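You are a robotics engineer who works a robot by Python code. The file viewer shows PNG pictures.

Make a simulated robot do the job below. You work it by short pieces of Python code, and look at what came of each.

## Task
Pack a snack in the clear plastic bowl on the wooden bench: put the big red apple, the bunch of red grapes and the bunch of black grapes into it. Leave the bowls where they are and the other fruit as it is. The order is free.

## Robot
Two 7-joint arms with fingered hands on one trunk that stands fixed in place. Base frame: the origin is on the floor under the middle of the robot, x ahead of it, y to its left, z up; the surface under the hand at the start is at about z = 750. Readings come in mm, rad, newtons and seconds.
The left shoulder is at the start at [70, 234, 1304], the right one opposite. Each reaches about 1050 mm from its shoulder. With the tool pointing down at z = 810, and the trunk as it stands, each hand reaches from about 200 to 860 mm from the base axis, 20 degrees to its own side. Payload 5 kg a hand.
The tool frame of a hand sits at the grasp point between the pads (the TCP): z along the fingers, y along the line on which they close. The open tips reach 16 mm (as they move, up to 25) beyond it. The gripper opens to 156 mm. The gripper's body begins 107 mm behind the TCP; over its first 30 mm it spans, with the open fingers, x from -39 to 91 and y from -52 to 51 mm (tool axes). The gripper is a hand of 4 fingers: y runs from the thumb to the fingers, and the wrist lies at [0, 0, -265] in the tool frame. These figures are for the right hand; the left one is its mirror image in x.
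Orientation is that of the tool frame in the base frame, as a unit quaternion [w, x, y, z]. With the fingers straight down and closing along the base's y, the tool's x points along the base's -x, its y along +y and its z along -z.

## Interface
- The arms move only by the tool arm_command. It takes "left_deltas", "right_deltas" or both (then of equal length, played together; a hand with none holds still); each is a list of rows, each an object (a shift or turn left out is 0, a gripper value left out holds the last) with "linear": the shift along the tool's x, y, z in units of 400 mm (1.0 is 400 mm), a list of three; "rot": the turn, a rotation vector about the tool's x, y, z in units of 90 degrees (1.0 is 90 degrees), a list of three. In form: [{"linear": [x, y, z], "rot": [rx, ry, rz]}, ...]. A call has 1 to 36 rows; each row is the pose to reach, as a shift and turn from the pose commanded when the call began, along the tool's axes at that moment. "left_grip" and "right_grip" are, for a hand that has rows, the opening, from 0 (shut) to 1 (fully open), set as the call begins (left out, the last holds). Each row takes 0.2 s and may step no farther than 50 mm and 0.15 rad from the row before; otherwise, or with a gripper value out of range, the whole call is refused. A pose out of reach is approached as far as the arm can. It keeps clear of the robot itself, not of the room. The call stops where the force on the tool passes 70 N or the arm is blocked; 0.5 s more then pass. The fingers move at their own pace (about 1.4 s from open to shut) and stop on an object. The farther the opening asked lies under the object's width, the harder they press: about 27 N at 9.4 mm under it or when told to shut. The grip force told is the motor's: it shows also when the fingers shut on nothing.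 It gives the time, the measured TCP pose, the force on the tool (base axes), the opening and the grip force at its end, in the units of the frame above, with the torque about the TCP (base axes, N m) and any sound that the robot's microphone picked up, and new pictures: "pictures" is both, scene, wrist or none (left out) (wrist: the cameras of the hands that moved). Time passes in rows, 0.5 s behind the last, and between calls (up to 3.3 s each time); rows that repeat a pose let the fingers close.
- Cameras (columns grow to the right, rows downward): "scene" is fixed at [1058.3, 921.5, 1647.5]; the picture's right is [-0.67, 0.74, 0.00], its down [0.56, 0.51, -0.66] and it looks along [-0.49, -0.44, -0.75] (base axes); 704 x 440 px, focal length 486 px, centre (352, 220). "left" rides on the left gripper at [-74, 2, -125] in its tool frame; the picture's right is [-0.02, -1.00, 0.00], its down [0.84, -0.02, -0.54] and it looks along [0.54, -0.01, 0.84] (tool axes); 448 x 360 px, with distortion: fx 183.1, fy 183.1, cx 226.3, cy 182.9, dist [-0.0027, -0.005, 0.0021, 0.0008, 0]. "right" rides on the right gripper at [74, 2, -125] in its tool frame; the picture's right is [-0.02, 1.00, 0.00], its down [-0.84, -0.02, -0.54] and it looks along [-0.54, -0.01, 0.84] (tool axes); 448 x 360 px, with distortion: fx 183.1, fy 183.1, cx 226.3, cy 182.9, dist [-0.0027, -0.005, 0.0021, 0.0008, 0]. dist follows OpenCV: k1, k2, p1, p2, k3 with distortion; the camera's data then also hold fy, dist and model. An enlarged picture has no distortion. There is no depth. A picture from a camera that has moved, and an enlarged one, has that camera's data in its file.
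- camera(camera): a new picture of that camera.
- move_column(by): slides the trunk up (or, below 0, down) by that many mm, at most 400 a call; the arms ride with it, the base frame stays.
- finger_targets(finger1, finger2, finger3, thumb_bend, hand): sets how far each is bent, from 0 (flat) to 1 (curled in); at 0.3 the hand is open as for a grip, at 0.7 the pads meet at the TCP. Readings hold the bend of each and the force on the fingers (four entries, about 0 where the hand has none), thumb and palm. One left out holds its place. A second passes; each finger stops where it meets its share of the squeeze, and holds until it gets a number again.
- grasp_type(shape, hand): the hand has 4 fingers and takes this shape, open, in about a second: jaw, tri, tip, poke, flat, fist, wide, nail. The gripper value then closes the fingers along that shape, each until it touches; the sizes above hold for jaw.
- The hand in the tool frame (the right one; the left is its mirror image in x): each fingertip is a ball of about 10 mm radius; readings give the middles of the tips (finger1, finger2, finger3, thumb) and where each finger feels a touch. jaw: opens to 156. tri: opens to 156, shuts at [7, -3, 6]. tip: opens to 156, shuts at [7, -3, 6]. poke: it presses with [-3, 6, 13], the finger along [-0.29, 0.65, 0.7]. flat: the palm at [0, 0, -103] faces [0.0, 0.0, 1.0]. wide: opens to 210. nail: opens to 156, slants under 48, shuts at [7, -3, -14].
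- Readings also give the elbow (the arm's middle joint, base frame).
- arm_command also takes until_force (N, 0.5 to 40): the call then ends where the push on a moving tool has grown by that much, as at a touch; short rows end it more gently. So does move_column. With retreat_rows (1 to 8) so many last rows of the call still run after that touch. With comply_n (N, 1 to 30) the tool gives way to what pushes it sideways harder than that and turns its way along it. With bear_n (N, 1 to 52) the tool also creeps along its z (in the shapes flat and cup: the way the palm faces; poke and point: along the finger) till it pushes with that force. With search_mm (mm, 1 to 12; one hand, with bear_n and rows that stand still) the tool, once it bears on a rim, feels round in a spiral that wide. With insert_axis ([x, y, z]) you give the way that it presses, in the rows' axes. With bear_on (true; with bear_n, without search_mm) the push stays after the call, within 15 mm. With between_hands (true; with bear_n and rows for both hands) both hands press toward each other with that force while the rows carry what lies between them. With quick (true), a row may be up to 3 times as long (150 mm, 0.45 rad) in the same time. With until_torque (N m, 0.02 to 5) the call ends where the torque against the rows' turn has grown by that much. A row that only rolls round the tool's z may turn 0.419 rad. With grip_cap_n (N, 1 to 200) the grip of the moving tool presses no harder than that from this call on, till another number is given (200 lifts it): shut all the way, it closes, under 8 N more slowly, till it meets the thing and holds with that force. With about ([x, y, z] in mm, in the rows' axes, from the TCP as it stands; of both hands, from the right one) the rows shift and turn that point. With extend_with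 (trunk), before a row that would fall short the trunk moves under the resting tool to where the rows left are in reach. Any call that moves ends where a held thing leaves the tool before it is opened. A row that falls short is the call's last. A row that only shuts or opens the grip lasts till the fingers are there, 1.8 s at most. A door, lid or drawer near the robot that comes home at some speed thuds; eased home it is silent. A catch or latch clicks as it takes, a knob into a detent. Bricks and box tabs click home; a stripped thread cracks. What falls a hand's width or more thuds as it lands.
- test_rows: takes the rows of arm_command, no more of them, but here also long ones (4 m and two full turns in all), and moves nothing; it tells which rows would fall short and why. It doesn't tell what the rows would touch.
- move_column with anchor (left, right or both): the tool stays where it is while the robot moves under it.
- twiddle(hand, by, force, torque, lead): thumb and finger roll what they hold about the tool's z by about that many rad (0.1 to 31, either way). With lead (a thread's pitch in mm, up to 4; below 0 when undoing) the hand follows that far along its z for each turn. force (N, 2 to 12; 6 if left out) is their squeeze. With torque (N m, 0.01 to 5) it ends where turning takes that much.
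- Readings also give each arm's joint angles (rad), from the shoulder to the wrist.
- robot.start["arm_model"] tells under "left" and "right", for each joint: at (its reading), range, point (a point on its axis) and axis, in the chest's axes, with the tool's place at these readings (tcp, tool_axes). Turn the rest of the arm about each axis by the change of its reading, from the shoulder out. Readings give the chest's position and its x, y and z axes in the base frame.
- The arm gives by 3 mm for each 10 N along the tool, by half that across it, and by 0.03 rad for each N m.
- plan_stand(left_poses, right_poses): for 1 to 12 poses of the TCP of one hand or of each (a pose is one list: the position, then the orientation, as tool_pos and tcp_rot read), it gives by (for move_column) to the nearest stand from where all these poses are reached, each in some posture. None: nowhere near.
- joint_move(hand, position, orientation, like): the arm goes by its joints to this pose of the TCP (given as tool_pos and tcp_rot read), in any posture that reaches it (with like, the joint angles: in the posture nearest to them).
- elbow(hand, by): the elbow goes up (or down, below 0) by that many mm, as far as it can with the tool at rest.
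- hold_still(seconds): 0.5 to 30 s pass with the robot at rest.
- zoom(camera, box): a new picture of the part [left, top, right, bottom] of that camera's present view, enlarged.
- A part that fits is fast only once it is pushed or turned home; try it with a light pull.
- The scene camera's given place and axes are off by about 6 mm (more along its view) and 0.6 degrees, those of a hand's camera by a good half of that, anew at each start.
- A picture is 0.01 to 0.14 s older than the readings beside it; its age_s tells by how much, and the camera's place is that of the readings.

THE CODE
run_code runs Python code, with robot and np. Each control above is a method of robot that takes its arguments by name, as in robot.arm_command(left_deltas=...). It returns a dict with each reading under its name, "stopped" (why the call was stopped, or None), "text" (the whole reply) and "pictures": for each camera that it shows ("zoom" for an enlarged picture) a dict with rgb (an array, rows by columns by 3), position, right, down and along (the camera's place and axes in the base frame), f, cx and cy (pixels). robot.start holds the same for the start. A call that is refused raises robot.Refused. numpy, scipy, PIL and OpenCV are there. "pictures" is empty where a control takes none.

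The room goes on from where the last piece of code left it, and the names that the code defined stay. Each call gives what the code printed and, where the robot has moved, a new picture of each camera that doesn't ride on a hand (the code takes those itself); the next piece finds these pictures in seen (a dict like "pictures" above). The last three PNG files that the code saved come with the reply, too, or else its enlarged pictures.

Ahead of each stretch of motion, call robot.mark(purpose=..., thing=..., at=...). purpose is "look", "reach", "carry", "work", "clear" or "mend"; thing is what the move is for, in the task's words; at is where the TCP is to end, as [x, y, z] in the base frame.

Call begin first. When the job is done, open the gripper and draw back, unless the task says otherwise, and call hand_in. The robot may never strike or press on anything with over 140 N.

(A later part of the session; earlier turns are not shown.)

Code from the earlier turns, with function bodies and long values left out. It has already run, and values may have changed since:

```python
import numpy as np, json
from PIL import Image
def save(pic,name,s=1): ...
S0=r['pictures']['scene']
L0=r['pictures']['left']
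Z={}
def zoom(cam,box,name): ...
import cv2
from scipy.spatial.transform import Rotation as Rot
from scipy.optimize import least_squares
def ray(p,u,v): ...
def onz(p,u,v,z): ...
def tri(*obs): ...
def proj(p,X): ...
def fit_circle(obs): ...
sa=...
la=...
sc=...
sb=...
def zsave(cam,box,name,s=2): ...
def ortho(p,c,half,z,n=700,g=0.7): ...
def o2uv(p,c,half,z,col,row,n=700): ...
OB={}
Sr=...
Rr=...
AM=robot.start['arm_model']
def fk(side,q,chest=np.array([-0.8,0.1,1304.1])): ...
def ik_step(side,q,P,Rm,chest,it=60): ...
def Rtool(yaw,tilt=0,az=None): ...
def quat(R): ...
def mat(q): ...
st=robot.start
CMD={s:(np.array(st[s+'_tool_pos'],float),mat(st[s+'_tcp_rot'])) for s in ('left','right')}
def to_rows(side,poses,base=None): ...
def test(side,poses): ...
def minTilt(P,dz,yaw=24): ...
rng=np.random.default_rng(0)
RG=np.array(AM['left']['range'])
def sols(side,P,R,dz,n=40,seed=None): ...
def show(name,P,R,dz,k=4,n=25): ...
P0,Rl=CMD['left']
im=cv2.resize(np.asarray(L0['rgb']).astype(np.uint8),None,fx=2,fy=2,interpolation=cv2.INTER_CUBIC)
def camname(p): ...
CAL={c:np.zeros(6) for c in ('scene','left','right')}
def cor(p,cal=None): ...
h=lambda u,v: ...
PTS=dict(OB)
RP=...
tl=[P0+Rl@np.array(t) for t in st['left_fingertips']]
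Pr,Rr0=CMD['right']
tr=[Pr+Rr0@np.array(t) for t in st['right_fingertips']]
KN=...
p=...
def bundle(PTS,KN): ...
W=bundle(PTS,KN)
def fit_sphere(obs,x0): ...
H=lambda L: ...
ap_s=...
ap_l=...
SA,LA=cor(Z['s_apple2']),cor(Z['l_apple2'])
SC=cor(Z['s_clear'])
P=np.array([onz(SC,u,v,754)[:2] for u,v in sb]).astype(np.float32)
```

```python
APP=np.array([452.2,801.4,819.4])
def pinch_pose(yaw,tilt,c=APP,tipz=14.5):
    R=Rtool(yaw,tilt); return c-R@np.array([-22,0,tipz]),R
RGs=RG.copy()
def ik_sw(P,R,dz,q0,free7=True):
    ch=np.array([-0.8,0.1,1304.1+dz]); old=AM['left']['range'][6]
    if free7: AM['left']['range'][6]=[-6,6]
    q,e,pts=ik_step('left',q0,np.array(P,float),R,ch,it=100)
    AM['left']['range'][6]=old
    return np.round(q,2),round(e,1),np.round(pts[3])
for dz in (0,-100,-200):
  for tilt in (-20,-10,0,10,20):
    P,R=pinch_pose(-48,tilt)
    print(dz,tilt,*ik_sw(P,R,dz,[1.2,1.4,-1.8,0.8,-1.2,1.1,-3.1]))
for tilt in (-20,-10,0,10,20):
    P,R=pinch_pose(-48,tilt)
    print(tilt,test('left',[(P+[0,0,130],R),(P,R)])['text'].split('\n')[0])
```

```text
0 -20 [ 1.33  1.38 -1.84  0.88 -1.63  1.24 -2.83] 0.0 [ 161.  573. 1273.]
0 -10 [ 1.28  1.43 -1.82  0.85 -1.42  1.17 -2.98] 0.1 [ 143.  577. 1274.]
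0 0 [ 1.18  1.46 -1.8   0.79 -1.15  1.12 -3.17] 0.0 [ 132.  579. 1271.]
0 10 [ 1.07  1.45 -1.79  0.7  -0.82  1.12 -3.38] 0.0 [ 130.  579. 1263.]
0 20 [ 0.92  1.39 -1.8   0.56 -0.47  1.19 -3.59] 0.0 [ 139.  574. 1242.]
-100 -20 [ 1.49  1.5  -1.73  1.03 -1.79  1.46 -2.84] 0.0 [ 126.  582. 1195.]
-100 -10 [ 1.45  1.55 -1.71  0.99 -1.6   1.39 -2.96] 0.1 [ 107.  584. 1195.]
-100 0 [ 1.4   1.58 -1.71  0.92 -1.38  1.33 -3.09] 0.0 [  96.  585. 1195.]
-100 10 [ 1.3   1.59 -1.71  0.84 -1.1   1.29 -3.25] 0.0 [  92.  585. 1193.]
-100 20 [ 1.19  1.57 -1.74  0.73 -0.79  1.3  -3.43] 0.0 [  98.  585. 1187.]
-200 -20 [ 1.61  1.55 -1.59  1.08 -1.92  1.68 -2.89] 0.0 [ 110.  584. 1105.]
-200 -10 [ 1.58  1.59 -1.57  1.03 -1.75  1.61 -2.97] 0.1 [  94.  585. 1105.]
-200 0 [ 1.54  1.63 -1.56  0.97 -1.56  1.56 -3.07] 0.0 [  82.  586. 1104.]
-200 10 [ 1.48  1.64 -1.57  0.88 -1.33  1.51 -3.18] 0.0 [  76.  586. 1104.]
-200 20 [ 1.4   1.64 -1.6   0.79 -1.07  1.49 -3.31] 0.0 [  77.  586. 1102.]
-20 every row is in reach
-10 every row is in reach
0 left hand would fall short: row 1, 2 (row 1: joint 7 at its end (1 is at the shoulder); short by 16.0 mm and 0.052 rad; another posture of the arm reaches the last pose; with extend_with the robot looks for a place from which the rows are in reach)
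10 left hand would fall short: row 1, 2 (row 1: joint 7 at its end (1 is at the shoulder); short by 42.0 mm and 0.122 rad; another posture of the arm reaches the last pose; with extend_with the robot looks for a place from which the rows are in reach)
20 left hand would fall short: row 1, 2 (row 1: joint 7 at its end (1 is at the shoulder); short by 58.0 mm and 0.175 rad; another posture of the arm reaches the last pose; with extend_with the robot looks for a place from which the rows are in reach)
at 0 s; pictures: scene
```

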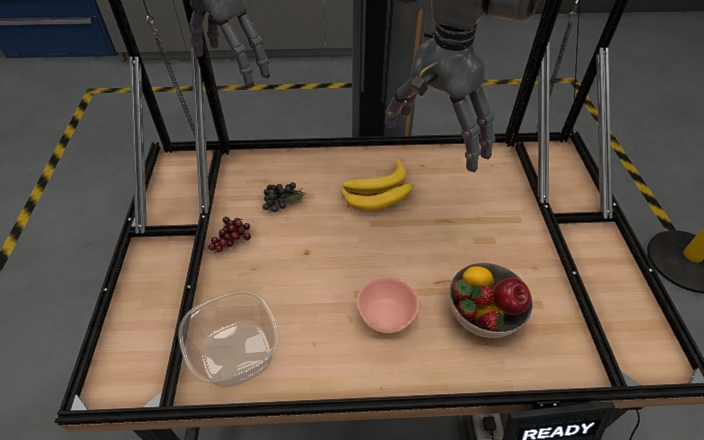

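```python
from scipy.interpolate import PchipInterpolator
from scipy.spatial.transform import RotationSpline
def path(side,way,vmax=40,wmax=0.12,n=None,ease=True,start=None):
    """smooth rows through waypoints [(P,R)...] from the commanded pose"""
    W_=[start or CMD[side]]+[(np.array(P,float),R) for P,R in way]
    seg=[max(np.linalg.norm(b[0]-a[0])/vmax,Rot.from_matrix(a[1].T@b[1]).magnitude()/wmax,1e-3) for a,b in zip(W_[:-1],W_[1:])]
    T=np.r_[0,np.cumsum(seg)]
    Pp=PchipInterpolator(T,np.array([w[0] for w in W_])); R0=W_[0][1]
    Rp=PchipInterpolator(T,np.array([Rot.from_matrix(R0.T@w[1]).as_rotvec() for w in W_]))
    N=n or max(1,int(np.ceil(T[-1]))+(2 if ease else 0))
    while True:
        if ease and N>3:
            v=np.minimum(1,np.minimum(np.arange(N)+0.8,N-np.arange(N)-0.2)/2.2); s=np.cumsum(v)/v.sum()
        else: s=np.arange(1,N+1)/N
        out=[(Pp(t*T[-1]),R0@Rot.from_rotvec(Rp(t*T[-1])).as_matrix()) for t in s]
        al=[W_[0]]+out
        if all(np.linalg.norm(b[0]-a[0])<48 and Rot.from_matrix(a[1].T@b[1]).magnitude()<0.145 for a,b in zip(al[:-1],al[1:])): return out
        if n: raise ValueError('too few rows')
        N+=1
DZ=190; up=np.array([0,0,DZ])
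Pg,Rg=pinch_pose(-48,-20); Ppre=Pg-90*Rg[:,2]
print(Pg,Ppre)
Rr=CMD['right'][1]
lp=path('left',[(Ppre+up,Rg)],n=11)
rp=path('right',[((500,104,1090),Rr),((440,85,1098),Rr),((370,0,1100),Rr)],n=11)
print(robot.test_rows(left_deltas=to_rows('left',lp),right_deltas=to_rows('right',rp))['text'])
def sim(side,poses,q=None,dz=0):
    q=np.array(AM[side]['at']) if q is None else np.array(q); ch=np.array([-0.8,0.1,1304.1+dz])
    post=np.array([-40,530]) if side=='left' else np.array([527,-40])
    for P,R in poses:
        q,e,pts=ik_step(side,q,P,R,ch); _,_,pts,axs=fk(side,q,ch)
        fa=[pts[3]+(pts[4]+axs[4]*((pts[5]-pts[4])@axs[4])-pts[3])*s for s in np.linspace(0,1,20)]
        print(np.round(P),np.round(q,2),round(e,1),np.round(pts[3]),'post',round(min(np.linalg.norm(f[:2]-post) for f in fa)))
    return q
sim('right',rp);q=sim('left',lp)
Pb,Rb=pinch_pose(24,25,np.array([914,474,790.]))
route=[(Ppre+up,Rg),(Pg+up,Rg),(Pg+up+[0,0,100],Rg),(Pb+up+[-25,-10,130],Rb),(Pb+up,Rb),(Pb+up+[-50,-20,120],Rb)]
print(test('left',route)['text'])
route+=[(np.array([705,221,880.])+up,Rtool(-25)),(np.array([705,221,775.])+up,Rtool(-25))]
print(test('left',route)['text'])
```

```text
[441.69 813.08 840.55] [462.28 790.2  925.12]
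every row is in reach
left fingertips at the last pose, as now bent (base frame): [[540.0, 835.0, 1102.0], [513.0, 866.0, 1118.0], [382.0, 749.0, 1117.0], [409.0, 718.0, 1102.0]]
right fingertips at the last pose, as now bent (base frame): [[347.0, 86.0, 1094.0], [391.0, 86.0, 1094.0], [391.0, -88.0, 1094.0], [347.0, -88.0, 1094.0]]
[ 523.   89. 1084.] [ 1.35  0.32 -1.28  1.9   1.44 -1.84 -0.04] 0.1 [ 406. -315. 1240.] post 88
[ 509.  102. 1088.] [ 1.36  0.3  -1.28  1.91  1.45 -1.85  0.  ] 0.0 [ 409. -306. 1240.] post 97
[ 489.  103. 1092.] [ 1.35  0.3  -1.28  1.96  1.46 -1.86  0.05] 0.0 [ 408. -307. 1239.] post 111
[ 467.   97. 1095.] [ 1.35  0.32 -1.27  2.04  1.48 -1.87  0.1 ] 0.0 [ 406. -315. 1237.] post 126
[ 445.   88. 1098.] [ 1.34  0.35 -1.26  2.11  1.5  -1.88  0.14] 0.0 [ 403. -325. 1235.] post 142
[ 428.   77. 1099.] [ 1.33  0.38 -1.25  2.18  1.51 -1.89  0.18] 0.0 [ 399. -336. 1233.] post 156
[ 412.   64. 1099.] [ 1.32  0.42 -1.23  2.24  1.53 -1.89  0.2 ] 0.0 [ 394. -349. 1231.] post 170
[ 397.   47. 1100.] [ 1.3   0.47 -1.22  2.31  1.54 -1.9   0.22] 0.0 [ 387. -366. 1229.] post 185
[ 383.   27. 1100.] [ 1.29  0.53 -1.2   2.38  1.56 -1.9   0.24] 0.0 [ 378. -385. 1227.] post 200
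[ 374.    9. 1100.] [ 1.28  0.59 -1.18  2.44  1.58 -1.9   0.24] 0.0 [ 369. -403. 1226.] post 212
[ 370.   -0. 1100.] [ 1.27  0.61 -1.17  2.46  1.59 -1.9   0.23] 0.1 [ 364. -412. 1226.] post 218
[ 452.  580. 1101.] [ 0.14  2.28 -0.61  1.73 -0.88  1.16 -1.87] 0.1 [  65.  513. 1520.] post 106
[ 453.  599. 1102.] [ 0.11  2.26 -0.59  1.67 -0.9   1.2  -1.96] 0.0 [  73.  517. 1515.] post 114
[ 454.  623. 1104.] [ 0.07  2.23 -0.55  1.59 -0.93  1.25 -2.07] 0.0 [  83.  521. 1508.] post 123
[ 456.  646. 1105.] [ 0.02  2.21 -0.52  1.52 -0.95  1.29 -2.19] 0.0 [  93.  524. 1502.] post 134
[ 457.  669. 1107.] [-0.03  2.2  -0.49  1.45 -0.98  1.32 -2.3 ] 0.0 [ 104.  527. 1497.] post 144
[ 458.  693. 1109.] [-0.08  2.18 -0.45  1.38 -1.    1.35 -2.42] 0.0 [ 114.  529. 1491.] post 154
[ 459.  716. 1110.] [-0.14  2.17 -0.41  1.31 -1.03  1.37 -2.53] 0.0 [ 125.  531. 1486.] post 165
[ 460.  739. 1112.] [-0.2   2.16 -0.38  1.24 -1.05  1.38 -2.65] 0.0 [ 136.  532. 1480.] post 176
[ 461.  763. 1113.] [-0.26  2.15 -0.35  1.17 -1.08  1.39 -2.77] 0.0 [ 146.  533. 1475.] post 186
[ 462.  782. 1115.] [-0.31  2.15 -0.32  1.12 -1.09  1.39 -2.87] 0.0 [ 154.  533. 1470.] post 194
[ 462.  790. 1115.] [-0.33  2.15 -0.31  1.1  -1.1   1.39 -2.91] 0.1 [ 158.  533. 1468.] post 198
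every row is in reach
left fingertips at the last pose, as now bent (base frame): [[825.0, 533.0, 1108.0], [788.0, 517.0, 1090.0], [860.0, 356.0, 1090.0], [896.0, 372.0, 1108.0]]
every row is in reach
left fingertips at the last pose, as now bent (base frame): [[762.0, 291.0, 960.0], [722.0, 310.0, 960.0], [647.0, 151.0, 960.0], [687.0, 132.0, 960.0]]
at 0 s; pictures: scene
```

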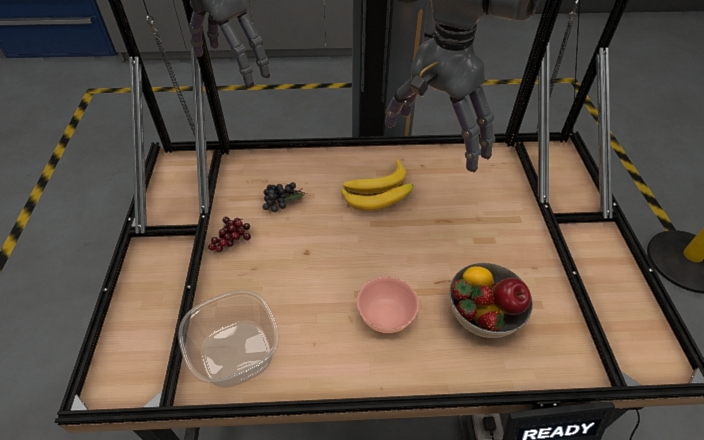

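```python
LAST={}
def rep(r,side='left'):
    LAST['r']=r
    print('stopped:',r['stopped'])
    for k in ('tool_pos','tcp_rot','contact_force','wrist_torque','width','grip_force','bend','finger forces','fingertips','joint angles','elbow'):
        print(' ',k,r.get(side+'_'+k))
    print('  chest',r.get('chest position'),[l for l in r['text'].split('\n') if not l.startswith(('left_','right_','chest','time_s'))])
def meas(r,side='left'): return np.array(r[side+'_tool_pos'],float),mat(r[side+'_tcp_rot'])
def go(poses,rposes=None,**kw):
    a=dict(left_deltas=to_rows('left',poses))
    if rposes: a['right_deltas']=to_rows('right',rposes)
    r=robot.arm_command(**a,**kw)
    CMD['left']=(np.array(poses[-1][0],float),poses[-1][1]) if not r['stopped'] else meas(r)
    if rposes: CMD['right']=(np.array(rposes[-1][0],float),rposes[-1][1]) if not r['stopped'] else meas(r,'right')
    rep(r); return r
rp=path('right',[((502,103,1090),Rr),((445,75,1098),Rr),((390,-20,1100),Rr)],n=11)
print(robot.test_rows(left_deltas=to_rows('left',lp),right_deltas=to_rows('right',rp))['text'])
robot.mark(purpose='reach',thing='big red apple',at=(Ppre+up).tolist())
r=go(lp,rp,left_grip=0.55,pictures='wrist'); rep(r,'right')
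L1=r['pictures']['left'];L1['cam']='left';save(L1,'left.png',2)
```

```text
every row is in reach
left fingertips at the last pose, as now bent (base frame): [[540.0, 835.0, 1102.0], [513.0, 866.0, 1118.0], [382.0, 749.0, 1117.0], [409.0, 718.0, 1102.0]]
right fingertips at the last pose, as now bent (base frame): [[367.0, 66.0, 1094.0], [411.0, 66.0, 1094.0], [411.0, -108.0, 1094.0], [367.0, -108.0, 1094.0]]
stopped: None
  tool_pos [462.3, 791.6, 1115.2]
  tcp_rot [-0.159, 0.4, 0.9, 0.067]
  contact_force [0.2, 0.5, -0.4]
  wrist_torque [0.02, 0.0, -0.01]
  width 86.1
  grip_force 0.0
  bend [0.48, 0.48, 0.48, 0.48]
  finger forces [0.0, 0.0, 0.0, 0.0, 0.0, 0.0]
  fingertips [[-22.3, 51.1, 5.5], [22.5, 52.4, 6.6], [22.3, -51.3, 6.6], [-22.0, -53.1, 6.9]]
  joint angles [-0.33, 2.138, -0.297, 1.091, -1.11, 1.395, -2.911]
  elbow [159.9, 534.5, 1468.3]
  chest [-0.0, 0.8, 1307.8] ["left joints allow a turn about the tool's z of: [0.0, -6.109]", "right joints allow a turn about the tool's z of: [2.793, -3.142]", 'trunk travel left (down, up): [-690.0, 250.0]']
stopped: None
  tool_pos [389.0, -21.5, 1098.7]
  tcp_rot [0.001, 0.0, 1.0, 0.001]
  contact_force [1.0, -0.8, 0.1]
  wrist_torque [0.03, -0.02, 0.03]
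  width 155.8
  grip_force 0.0
  bend [0.3, 0.3, 0.3, 0.3]
  finger forces [0.1, 0.1, 0.0, 0.0, 0.0, 0.0]
  fingertips [[22.5, 86.8, 6.0], [-22.4, 86.7, 6.0], [-21.8, -86.8, 6.4], [22.9, -87.0, 5.8]]
  joint angles [1.475, 0.744, -1.319, 2.461, 1.669, -1.74, 0.145]
  elbow [349.0, -448.7, 1288.6]
  chest [-0.0, 0.8, 1307.8] ["left joints allow a turn about the tool's z of: [0.0, -6.109]", "right joints allow a turn about the tool's z of: [2.793, -3.142]", 'trunk travel left (down, up): [-690.0, 250.0]']
at 3 s; pictures: scene, left.png
```

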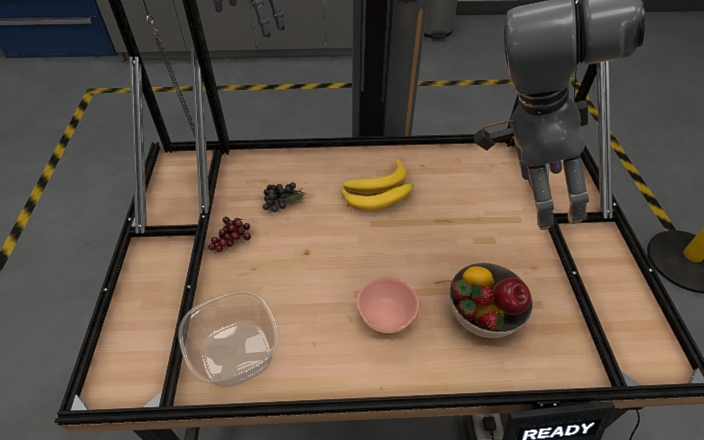

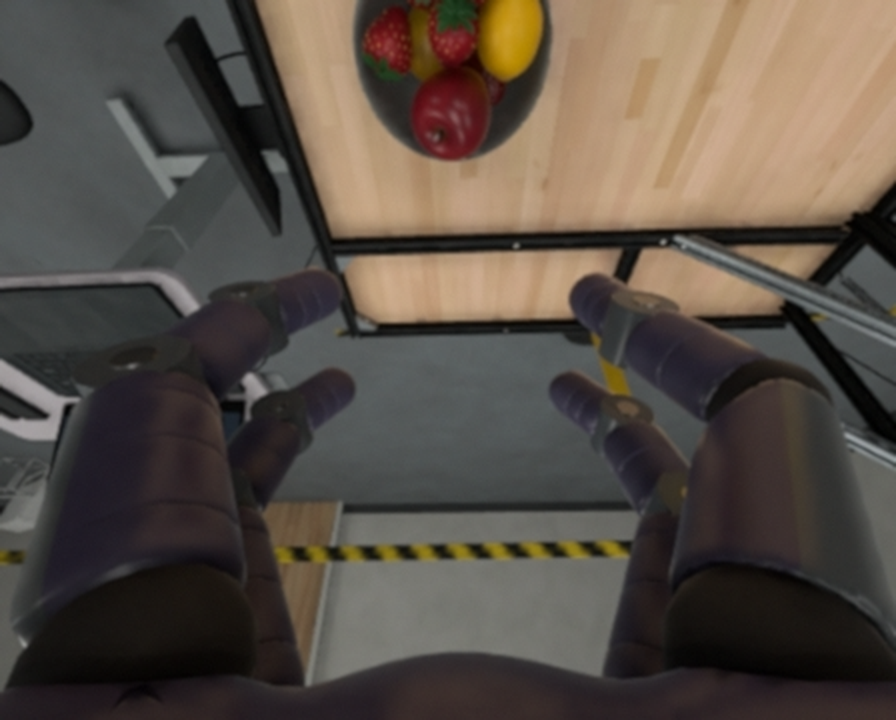

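```python
def on_toolx(p,P,R,u,v,x):
    o,d=ray(cor(p),u,v); o=R.T@(o-P); d=R.T@d; return o+d*(x-o[0])/d[0]
Pm,Rm=meas(r)
for nm,uv,x in [('f1 PIP',(126,357),-34),('f1 DIP',(240,291),-33),('th DIP',(641,302),-33),('f2 DIP',(277,410),11),('f3 DIP',(622,410),11),('f1 tip',(313,294),-22),('th tip',(596,299),-22)]:
    print(nm,on_toolx(L1,Pm,Rm,*h(*uv),x))
for nm,uv,x in [('open f1 PIP',(116,369),-34),('f1 DIP',(168,298),-33)]:
    print(nm,on_toolx(L0,P0,Rl,*h(*uv),x))
p=zsave('left',[165,0,285,90],'l_apple3');p['cam']='left'
Pg,Rg=pinch_pose(-48,-20,tipz=6.5); print(Pg)
robot.mark(purpose='reach',thing='big red apple',at=Ppre.tolist())
r=robot.move_column(by=-190); rep(r); print(r['right_tool_pos'],r['right_contact_force'])
for s in CMD: CMD[s]=(CMD[s][0]-up,CMD[s][1])
L2=robot.camera(camera='left')['pictures']['left'];L2['cam']='left';save(L2,'left.png',2)
p=zsave('left',[140,5,310,165],'l_apple4');p['cam']='left'
```

```text
f1 PIP [-34.    71.03 -55.92]
f1 DIP [-33.    66.52 -14.64]
th DIP [-33.   -58.47 -18.03]
f2 DIP [ 11.    63.44 -19.73]
f3 DIP [ 11.   -64.89 -16.81]
f1 tip [-22.    53.83  10.77]
th tip [-22.   -56.48  10.65]
open f1 PIP [-34.    67.43 -63.8 ]
f1 DIP [-33.    82.33 -25.63]
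[439.85 815.11 833.03]
stopped: None
  tool_pos [461.8, 790.3, 926.1]
  tcp_rot [-0.16, 0.4, 0.9, 0.069]
  contact_force [0.4, 0.2, 0.4]
  wrist_torque [-0.01, 0.0, 0.01]
  width 86.1
  grip_force 0.2
  bend [0.48, 0.48, 0.48, 0.48]
  finger forces [0.0, 0.0, 0.1, 0.1, 0.0, 0.0]
  fingertips [[-22.3, 51.1, 5.5], [22.5, 52.4, 6.6], [22.3, -51.3, 6.6], [-22.0, -53.1, 6.9]]
  joint angles [-0.328, 2.152, -0.312, 1.093, -1.091, 1.386, -2.915]
  elbow [158.2, 533.2, 1280.9]
  chest [-0.4, 0.2, 1115.0] ['trunk travel left (down, up): [-500.0, 440.0]']
[390.5, -20.3, 910.5] [-0.8, 0.1, 0.9]
at 6 s; pictures: scene, l_apple3.png, left.png, l_apple4.png
```

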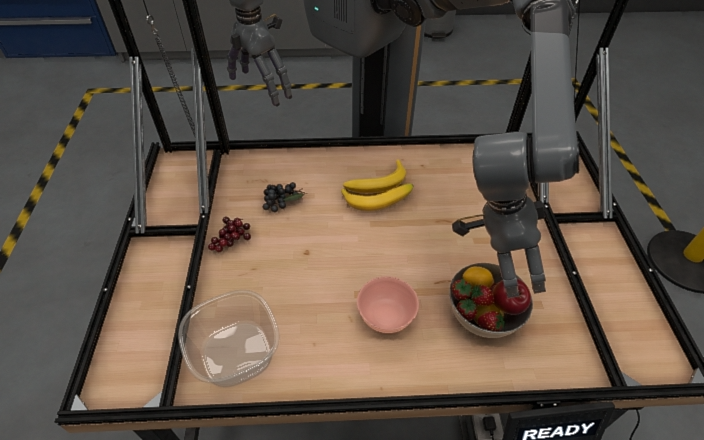

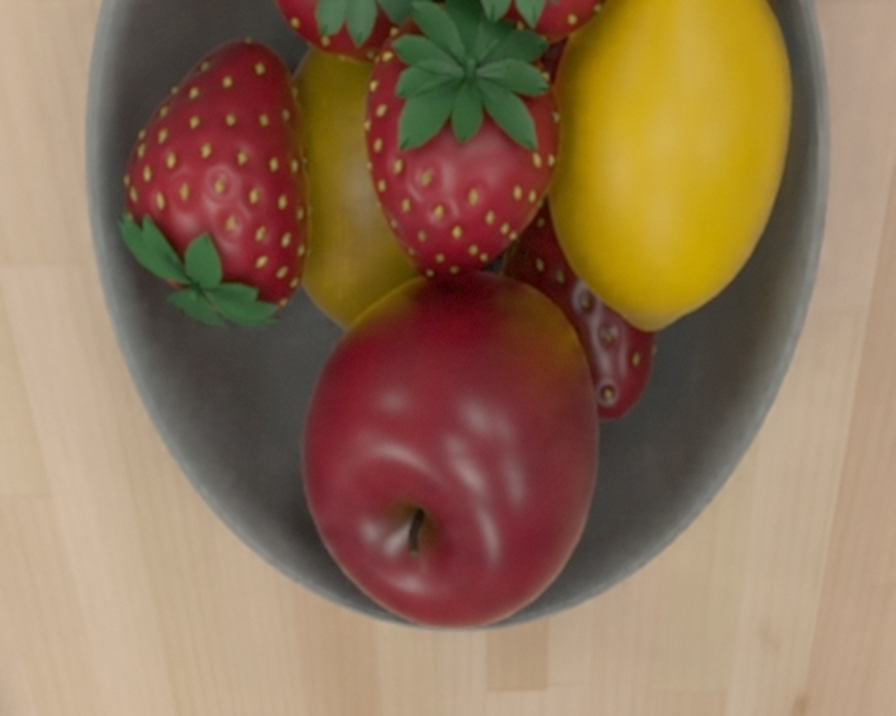

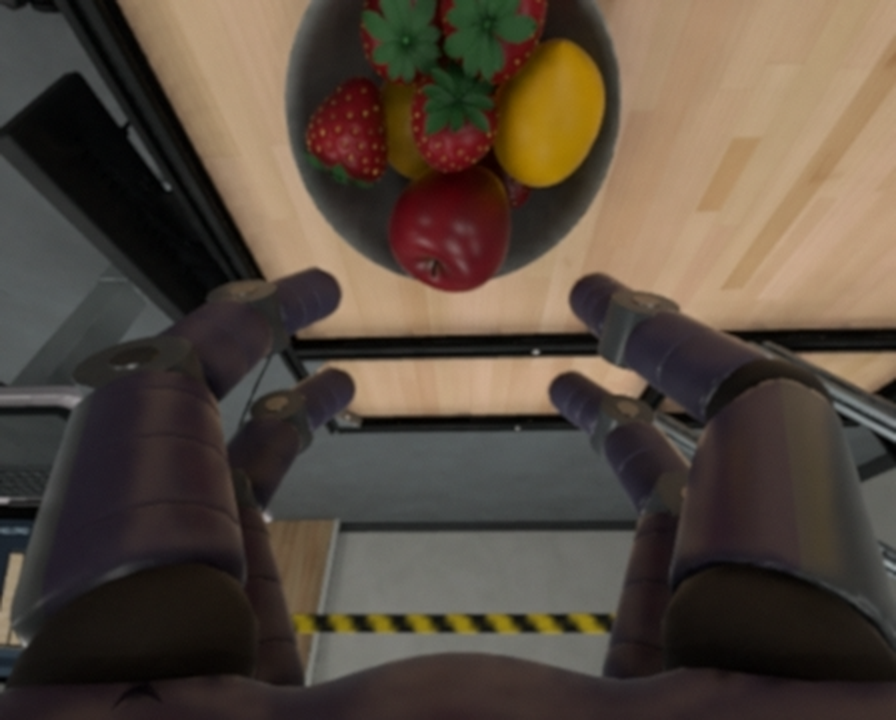

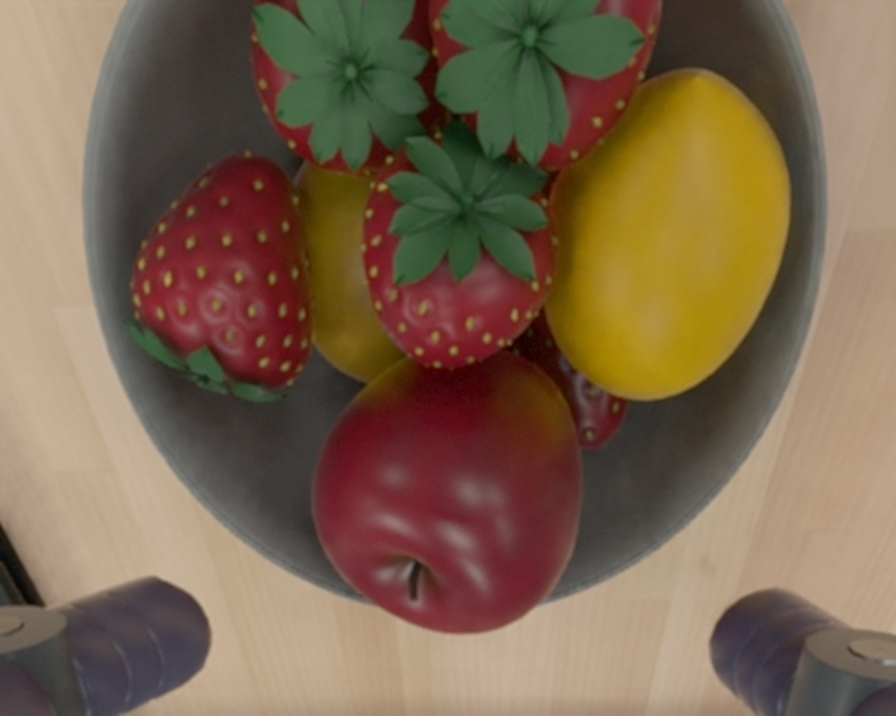

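```python
A3,A4=Z['l_apple3'],Z['l_apple4']
PTS['sl1']+=[(A4,*h(529,35))];PTS['sl2']+=[(A3,*h(470,66)),(A4,*h(467,201))];PTS['sl3']+=[(A4,*h(351,72))]
PTS['astem']+=[(A3,*h(412,547)),(A4,*h(413,595))];PTS['lemtip']+=[(A4,*h(697,76))]
W=bundle(PTS,KN[:8]+[(p,u,v,X,3) for p,u,v,X,s in KN[8:]])
for k in ('sl1','sl2','sl3','astem','lemtip','g1','r0','knot'): print(k,np.round(W[k],1),tri(*[(cor(p),u,v) for p,u,v in PTS[k]])[1])
ap3=H([(304,455),(312,400),(335,350),(370,308),(420,278),(470,272),(530,288),(575,330),(596,400),(598,460),(588,520),(560,570),(520,612),(465,627),(410,618),(360,582),(320,525)])
ap4=H([(314,505),(322,455),(345,410),(385,372),(520,358),(560,390),(579,445),(582,500),(572,555),(545,597),(510,622),(465,632),(420,623),(370,598),(330,555)])
rim3=H([(86,150),(92,250),(120,370),(170,470),(240,550),(330,603),(600,595),(690,530),(770,420),(815,290),(828,160),(815,20),(100,20)])
rim4=H([(84,190),(92,290),(125,400),(180,490),(250,555),(330,595),(590,588),(680,535),(760,440),(808,330),(826,200),(812,70),(100,60)])
SA,LA=cor(Z['s_apple2']),cor(Z['l_apple2'])
FB,e=fit_circle([(cor(Z['s_apple']),sa),(cor(Z['l_apple']),la),(cor(A3),rim3),(cor(A4),rim4)]);print(FB,e.std())
obs=[(SA,ap_s),(LA,ap_l),(cor(A3),ap3),(cor(A4),ap4)]
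print(fit_sphere(obs,[450,805,820,37]))
def apple_f(q,X):
    c=q[:3];ax=np.array([q[3],q[4],1.]);ax/=np.linalg.norm(ax);D=X-c;z=D@ax;rr=np.linalg.norm(D-z[...,None]*ax,axis=-1)
    return ((np.abs(rr/(q[5]*(1+q[7]*np.clip(z/q[6],-1.2,1.2))))**q[8]+np.abs(z/q[6])**q[8])**(1/q[8])-1)*q[5]
def res(q):
    out=[]
    for p,pts in obs:
        for u,v in pts:
            o,d=ray(p,u,v);t=(q[:3]-o)@d+np.linspace(-25,25,101)
            out.append(apple_f(q,o+t[:,None]*d).min())
    return out
s=least_squares(res,[452,801,819,0,0.5,35,36,0.1,2.3]);AQ=s.x;print(AQ,np.std(s.fun))
y=Rg[:,1];xr=np.array([-y[1],y[0],0])
for dz in (-8,-4,0,4,8):
    row=[]
    for dr in (-6,-3,0,3,6):
        c=AQ[:3]+[0,0,dz]+dr*xr;t=np.linspace(-50,50,1001);f=apple_f(AQ,c+t[:,None]*y);i=np.where(f<0)[0]
        row.append((round(t[i[0]],1),round(t[i[-1]],1)))
    print(dz,np.array(row).tolist())
```

```text
[[-1.83 -0.23  2.27  4.6   0.47 -7.65]
 [ 1.25 -2.84  0.15 -1.49 -0.35  6.9 ]
 [-1.15  1.36  4.81 -1.17 -1.01 -1.69]] 0.991960225573049
sl1 [508.  722.3 832.2] [0.3, 0.0, 0.3]
sl2 [499.4 746.4 832.4] [0.3, 0.4, 0.3, 0.2]
sl3 [526.3 749.5 817.9] [0.3, 0.2, 0.4]
astem [453.  815.8 847.2] [0.5, 0.5, 0.7, 0.6]
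lemtip [480.1 705.9 823.2] [0.6, 0.5, 0.1]
g1 [592.4 209.3 759.4] [0.1, 0.1, 0.2]
r0 [685.2 249.7 758.7] [0.2, 0.2]
knot [619.7 383.1 752.3] [0.8, 0.8]
[479.06 771.85 818.22  81.76] 0.8999984040331854
(array([451.76, 801.61, 817.31,  36.68]), array([-0.2, -0.5, -0.6,  0.1,  0.7,  1.5,  0.8,  0.5,  0.6,  0.4,  0.6,  0.6, -0.6, -1.4, -1.5, -0.5, -0.3,  0.8,  2.3,  1.8, -0.2, -0.6,  1.7,
        3.3,  2.1, -0. , -1.2, -0.7,  0.1, -0.7, -1.2,  1.3,  0.4, -0.6, -1.1, -1.1, -1. ,  0.2,  0.9, -0.9, -1.6, -0.9, -0.8,  0.7,  0.3,  0.3,
        0.1,  1. ,  0.9, -0.3, -1.2, -1.5,  1.3,  1.8, -0.5, -1.5, -0.4,  0.2,  0.2, -0.6, -2.1, -1.5,  0.3]))
[451.53 798.79 813.03   0.11   0.53  34.9   38.24   0.23   2.2 ] 0.4205534409895437
-8 [[-32.2, 34.6], [-32.5, 35.3], [-32.6, 35.7], [-32.4, 35.8], [-31.9, 35.7]]
-4 [[-32.6, 36.5], [-33.0, 37.1], [-33.1, 37.5], [-32.9, 37.6], [-32.5, 37.5]]
0 [[-32.8, 37.8], [-33.2, 38.4], [-33.3, 38.8], [-33.2, 38.9], [-32.8, 38.7]]
4 [[-32.6, 38.5], [-33.1, 39.1], [-33.3, 39.4], [-33.2, 39.5], [-32.9, 39.3]]
8 [[-32.2, 38.7], [-32.7, 39.2], [-32.9, 39.5], [-32.9, 39.5], [-32.6, 39.2]]
at 6 s; pictures: none, as the robot has not moved
```

```python
c=np.array([454.6,799.9,818.0]); Pg=c-Rg@np.array([-22,-0.7,6.2]); print(Pg)
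for yy in (50,40,36,30,26,22):
    X=np.array([Pg+Rg@np.array([22,s*yy,6.3]) for s in (1,-1)]); print(yy,apple_f(AQ,X)-10,[round(np.hypot(np.linalg.norm(x[:2]-FB[:2])-80.3,x[2]-817)-11.5,1) for x in X])
lp=path('left',[(Pg-35*Rg[:,2],Rg),(Pg,Rg)],vmax=16)
print(len(lp),test('left',lp)['text'])
robot.mark(purpose='reach',thing='big red apple',at=Pg.tolist())
r=go(lp,left_grip=0.522,pictures='wrist')
L3=r['pictures']['left'];L3['cam']='left';save(L3,'left.png',2)
p=zsave('scene',[440,245,560,345],'s_pinch')
```

```text
[442.71 814.16 831.35]
50 [12.8  15.22] [np.float64(9.4), np.float64(8.6)]
40 [7.02 7.5 ] [np.float64(6.6), np.float64(6.0)]
36 [4.99 4.76] [np.float64(5.8), np.float64(5.4)]
30 [2.11 1.11] [np.float64(5.0), np.float64(4.8)]
26 [ 0.33 -1.  ] [np.float64(4.7), np.float64(4.6)]
22 [-1.31 -2.81] [np.float64(4.5), np.float64(4.5)]
9 every row is in reach
left fingertips at the last pose, as now bent (base frame): [[494.0, 835.0, 819.0], [466.0, 866.0, 834.0], [389.0, 797.0, 834.0], [416.0, 765.0, 818.0]]
stopped: None
  tool_pos [441.9, 814.1, 831.5]
  tcp_rot [-0.16, 0.4, 0.9, 0.069]
  contact_force [0.7, 0.0, 1.0]
  wrist_torque [-0.02, -0.02, 0.0]
  width 81.2
  grip_force 0.1
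  bend [0.49, 0.49, 0.49, 0.49]
  finger forces [0.1, 0.0, 0.0, 0.0, 0.0, 0.1]
  fingertips [[-21.6, 50.2, 6.0], [21.8, 50.5, 5.7], [22.0, -50.6, 6.3], [-21.7, -50.0, 5.3]]
  joint angles [-0.438, 2.042, -0.304, 1.073, -1.131, 1.253, -2.908]
  elbow [163.4, 552.9, 1237.1]
  chest [-0.2, 0.3, 1115.0] ["left joints allow a turn about the tool's z of: [0.0, -6.283]", 'trunk travel left (down, up): [-500.0, 440.0]']
at 8 s; pictures: scene, left.png, s_pinch.png
```

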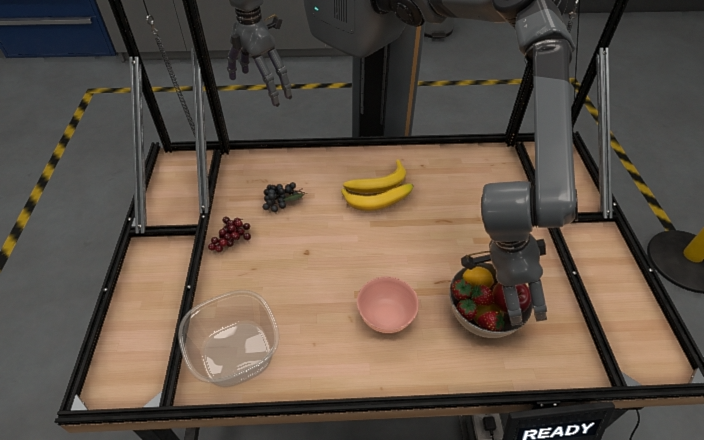

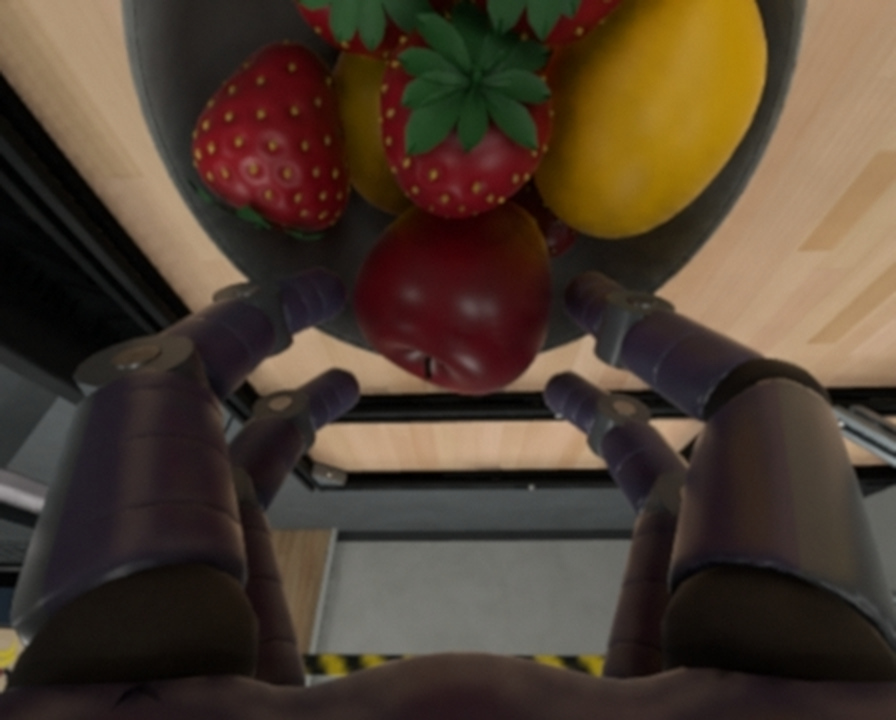

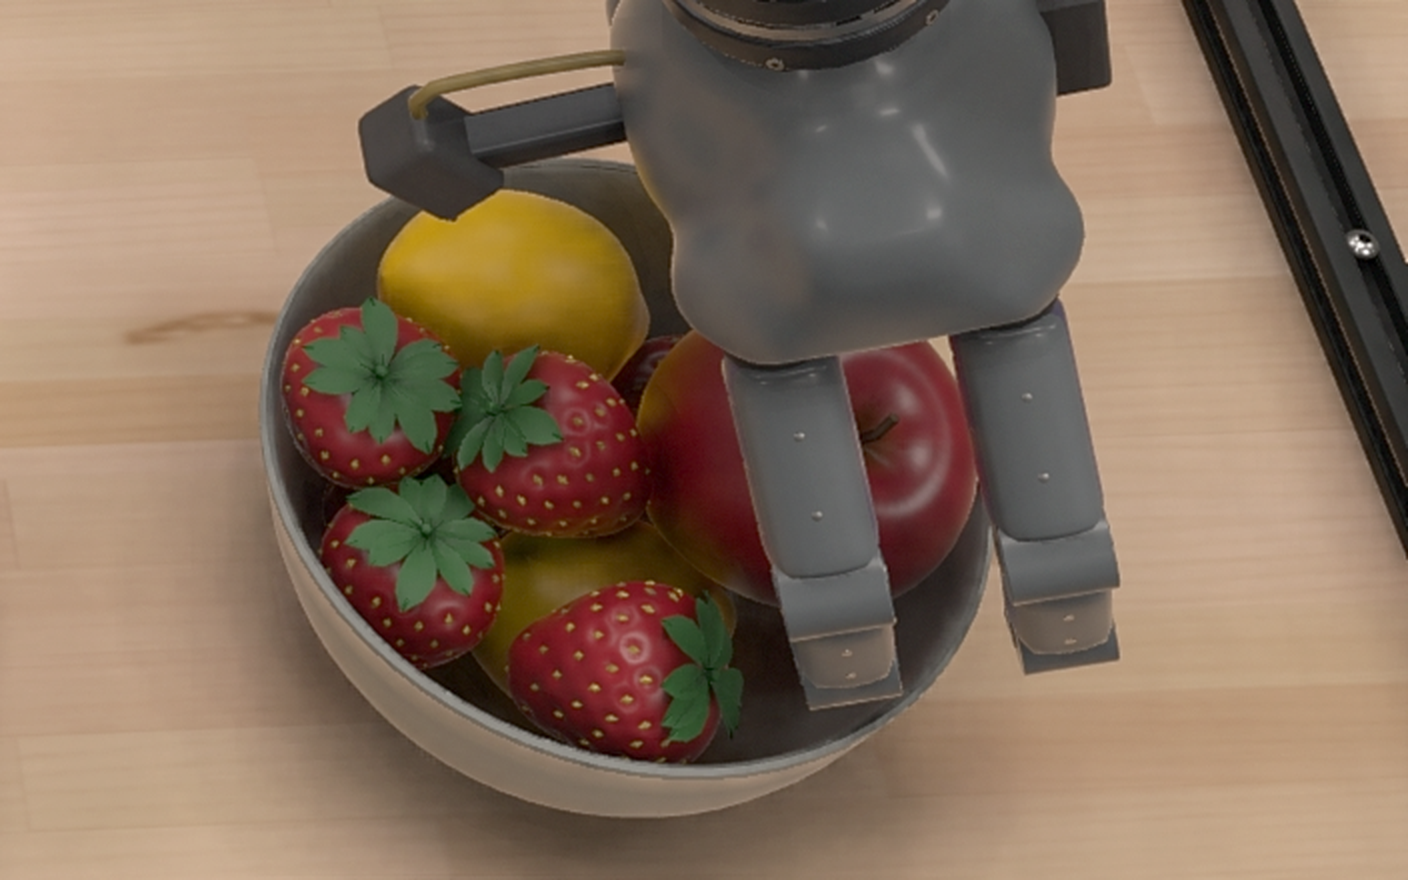

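```python
robot.mark(purpose='reach',thing='big red apple',at=Pg.tolist())
r=go([(Pg,Rg)],left_grip=0.35,pictures='wrist')
print(r['text'])
L3=r['pictures']['left'];L3['cam']='left';save(L3,'left.png',2)
```

```text
stopped: None
  tool_pos [441.6, 814.2, 831.4]
  tcp_rot [-0.16, 0.4, 0.9, 0.069]
  contact_force [0.3, 0.3, 1.4]
  wrist_torque [0.05, 0.04, 0.02]
  width 52.7
  grip_force 9.1
  bend [0.53, 0.72, 0.71, 0.54]
  finger forces [19.6, 0.1, 4.8, 0.0, 20.2, 0.0]
  fingertips [[-22.3, 41.9, 6.0], [22.4, 9.4, -1.3], [21.9, -11.8, -3.6], [-21.2, -41.1, 5.7]]
  joint angles [-0.438, 2.042, -0.304, 1.073, -1.131, 1.251, -2.908]
  elbow [163.4, 549.6, 1240.8]
  chest [-0.3, 0.3, 1115.0] ["left joints allow a turn about the tool's z of: [0.0, -6.283]", 'trunk travel left (down, up): [-500.0, 440.0]']
time_s: 9.0
left_tool_pos: [441.6, 814.2, 831.4]
left_tcp_rot: [-0.16, 0.4, 0.9, 0.069]
left_contact_force: [0.3, 0.3, 1.4]
left_mean force: [-0.09, 0.23, -0.06]
left_wrist_torque: [0.05, 0.04, 0.02]
left_width: 52.7
left_grip_force: 9.1
left_shape: jaw
left_bend: [0.53, 0.72, 0.71, 0.54]
left_finger forces: [19.6, 0.1, 4.8, 0.0, 20.2, 0.0]
left_fingertips: [[-22.3, 41.9, 6.0], [22.4, 9.4, -1.3], [21.9, -11.8, -3.6], [-21.2, -41.1, 5.7]]
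left_touch: [[-20.6, 36.8, 4.0], -, [15.2, -9.0, 1.3], [-22.6, -34.8, 5.6]]
left_joint angles: [-0.438, 2.042, -0.304, 1.073, -1.131, 1.251, -2.908]
left_elbow: [163.4, 549.6, 1240.8]
right_tool_pos: [390.6, -20.1, 910.1]
right_tcp_rot: [0.001, 0.0, 1.0, 0.0]
right_contact_force: [0.5, 0.4, 0.4]
right_mean force: [0.17, -0.15, 0.2]
right_wrist_torque: [0.0, -0.02, -0.04]
right_width: 155.8
right_grip_force: 0.1
right_shape: jaw
right_bend: [0.3, 0.3, 0.3, 0.3]
right_finger forces: [0.1, 0.0, 0.1, 0.1, 0.1, 0.0]
right_fingertips: [[22.5, 86.8, 6.0], [-22.4, 86.7, 6.0], [-21.8, -86.8, 6.4], [22.9, -87.0, 5.8]]
right_joint angles: [1.496, 0.744, -1.33, 2.457, 1.682, -1.733, 0.145]
right_elbow: [347.4, -448.0, 1100.9]
left joints allow a turn about the tool's z of: [0.0, -6.283]
trunk travel left (down, up): [-500.0, 440.0]
chest position: [-0.3, 0.3, 1115.0]
chest axes: [[1.0, 0.0001, -0.0001], [-0.0001, 1.0, -0.0003], [0.0001, 0.0003, 1.0]]
at 9 s; pictures: scene, left.png
```

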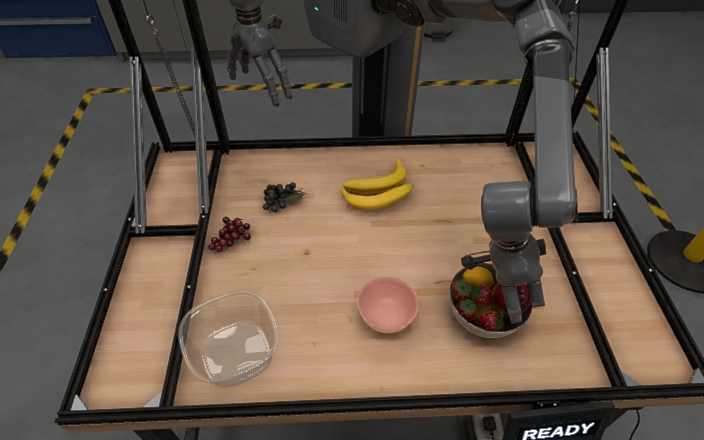

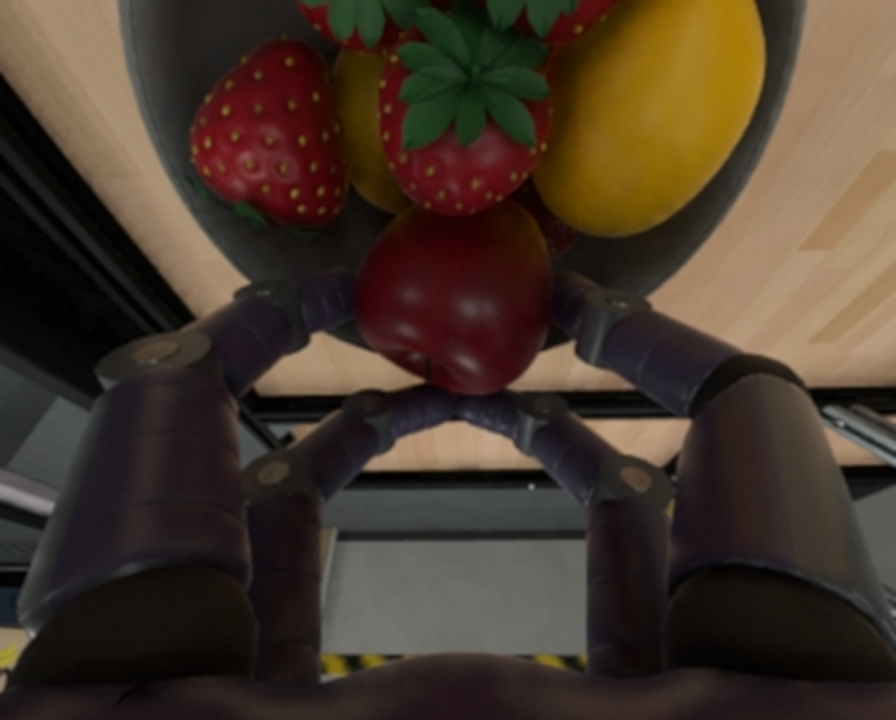

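```python
outw=np.array([-0.669,0.743,0])
ang=np.linspace(0,2*np.pi,200);rim=np.stack([FB[0]+78.8*np.cos(ang),FB[1]+78.8*np.sin(ang),np.full(200,FB[2]-1)],1)
u=rng.normal(size=(4000,3));u/=np.linalg.norm(u,axis=1)[:,None]
s2=np.array([491.5,759.2,818.7])+22*u
for up_,o in [(0,0),(5,0),(10,0),(20,0),(30,0),(5,1),(10,2.5),(20,6),(30,9),(45,10)]:
    d=np.array([0,0,up_])+o*outw; print(up_,o,round(apple_f(AQ,rim-d).min(),1),round(apple_f(AQ,s2-d).min(),1))
robot.mark(purpose='carry',thing='big red apple',at=(Pg+[0,0,90]).tolist())
lp=[(Pg+[0,0,z]+o*outw,Rg) for z,o in [(3,0.3),(8,1.3),(15,3.5),(24,6),(35,8),(49,8),(65,6),(80,2),(90,0)]]
r=go(lp,pictures='wrist')
L3=r['pictures']['left'];L3['cam']='left';save(L3,'left.png',2)
p=zsave('scene',[440,245,560,345],'s_pinch')
```

```text
0 0 1.4 0.6
5 0 2.3 0.6
10 0 3.9 1.1
20 0 8.8 3.1
30 0 15.6 6.7
5 1 1.4 1.7
10 2.5 1.7 3.9
20 6 3.7 9.9
30 9 8.1 17.0
45 10 21.1 25.8
stopped: None
  tool_pos [443.9, 814.7, 922.2]
  tcp_rot [-0.158, 0.401, 0.9, 0.07]
  contact_force [0.2, 0.5, -0.6]
  wrist_torque [-0.01, 0.01, -0.03]
  width 57.5
  grip_force 6.4
  bend [0.53, 0.6, 0.6, 0.54]
  finger forces [7.1, 0.0, 0.0, 0.0, 7.3, 0.1]
  fingertips [[-22.6, 42.9, 7.3], [21.8, 30.8, 5.1], [22.2, -30.0, 4.6], [-21.9, -42.6, 6.6]]
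  joint angles [-0.286, 2.115, -0.351, 1.065, -1.119, 1.382, -2.96]
  elbow [147.6, 539.0, 1272.1]
  chest [-0.3, 0.4, 1115.0] ["left joints allow a turn about the tool's z of: [0.0, -6.283]", 'trunk travel left (down, up): [-500.0, 440.0]']
at 11 s; pictures: scene, left.png, s_pinch.png
```

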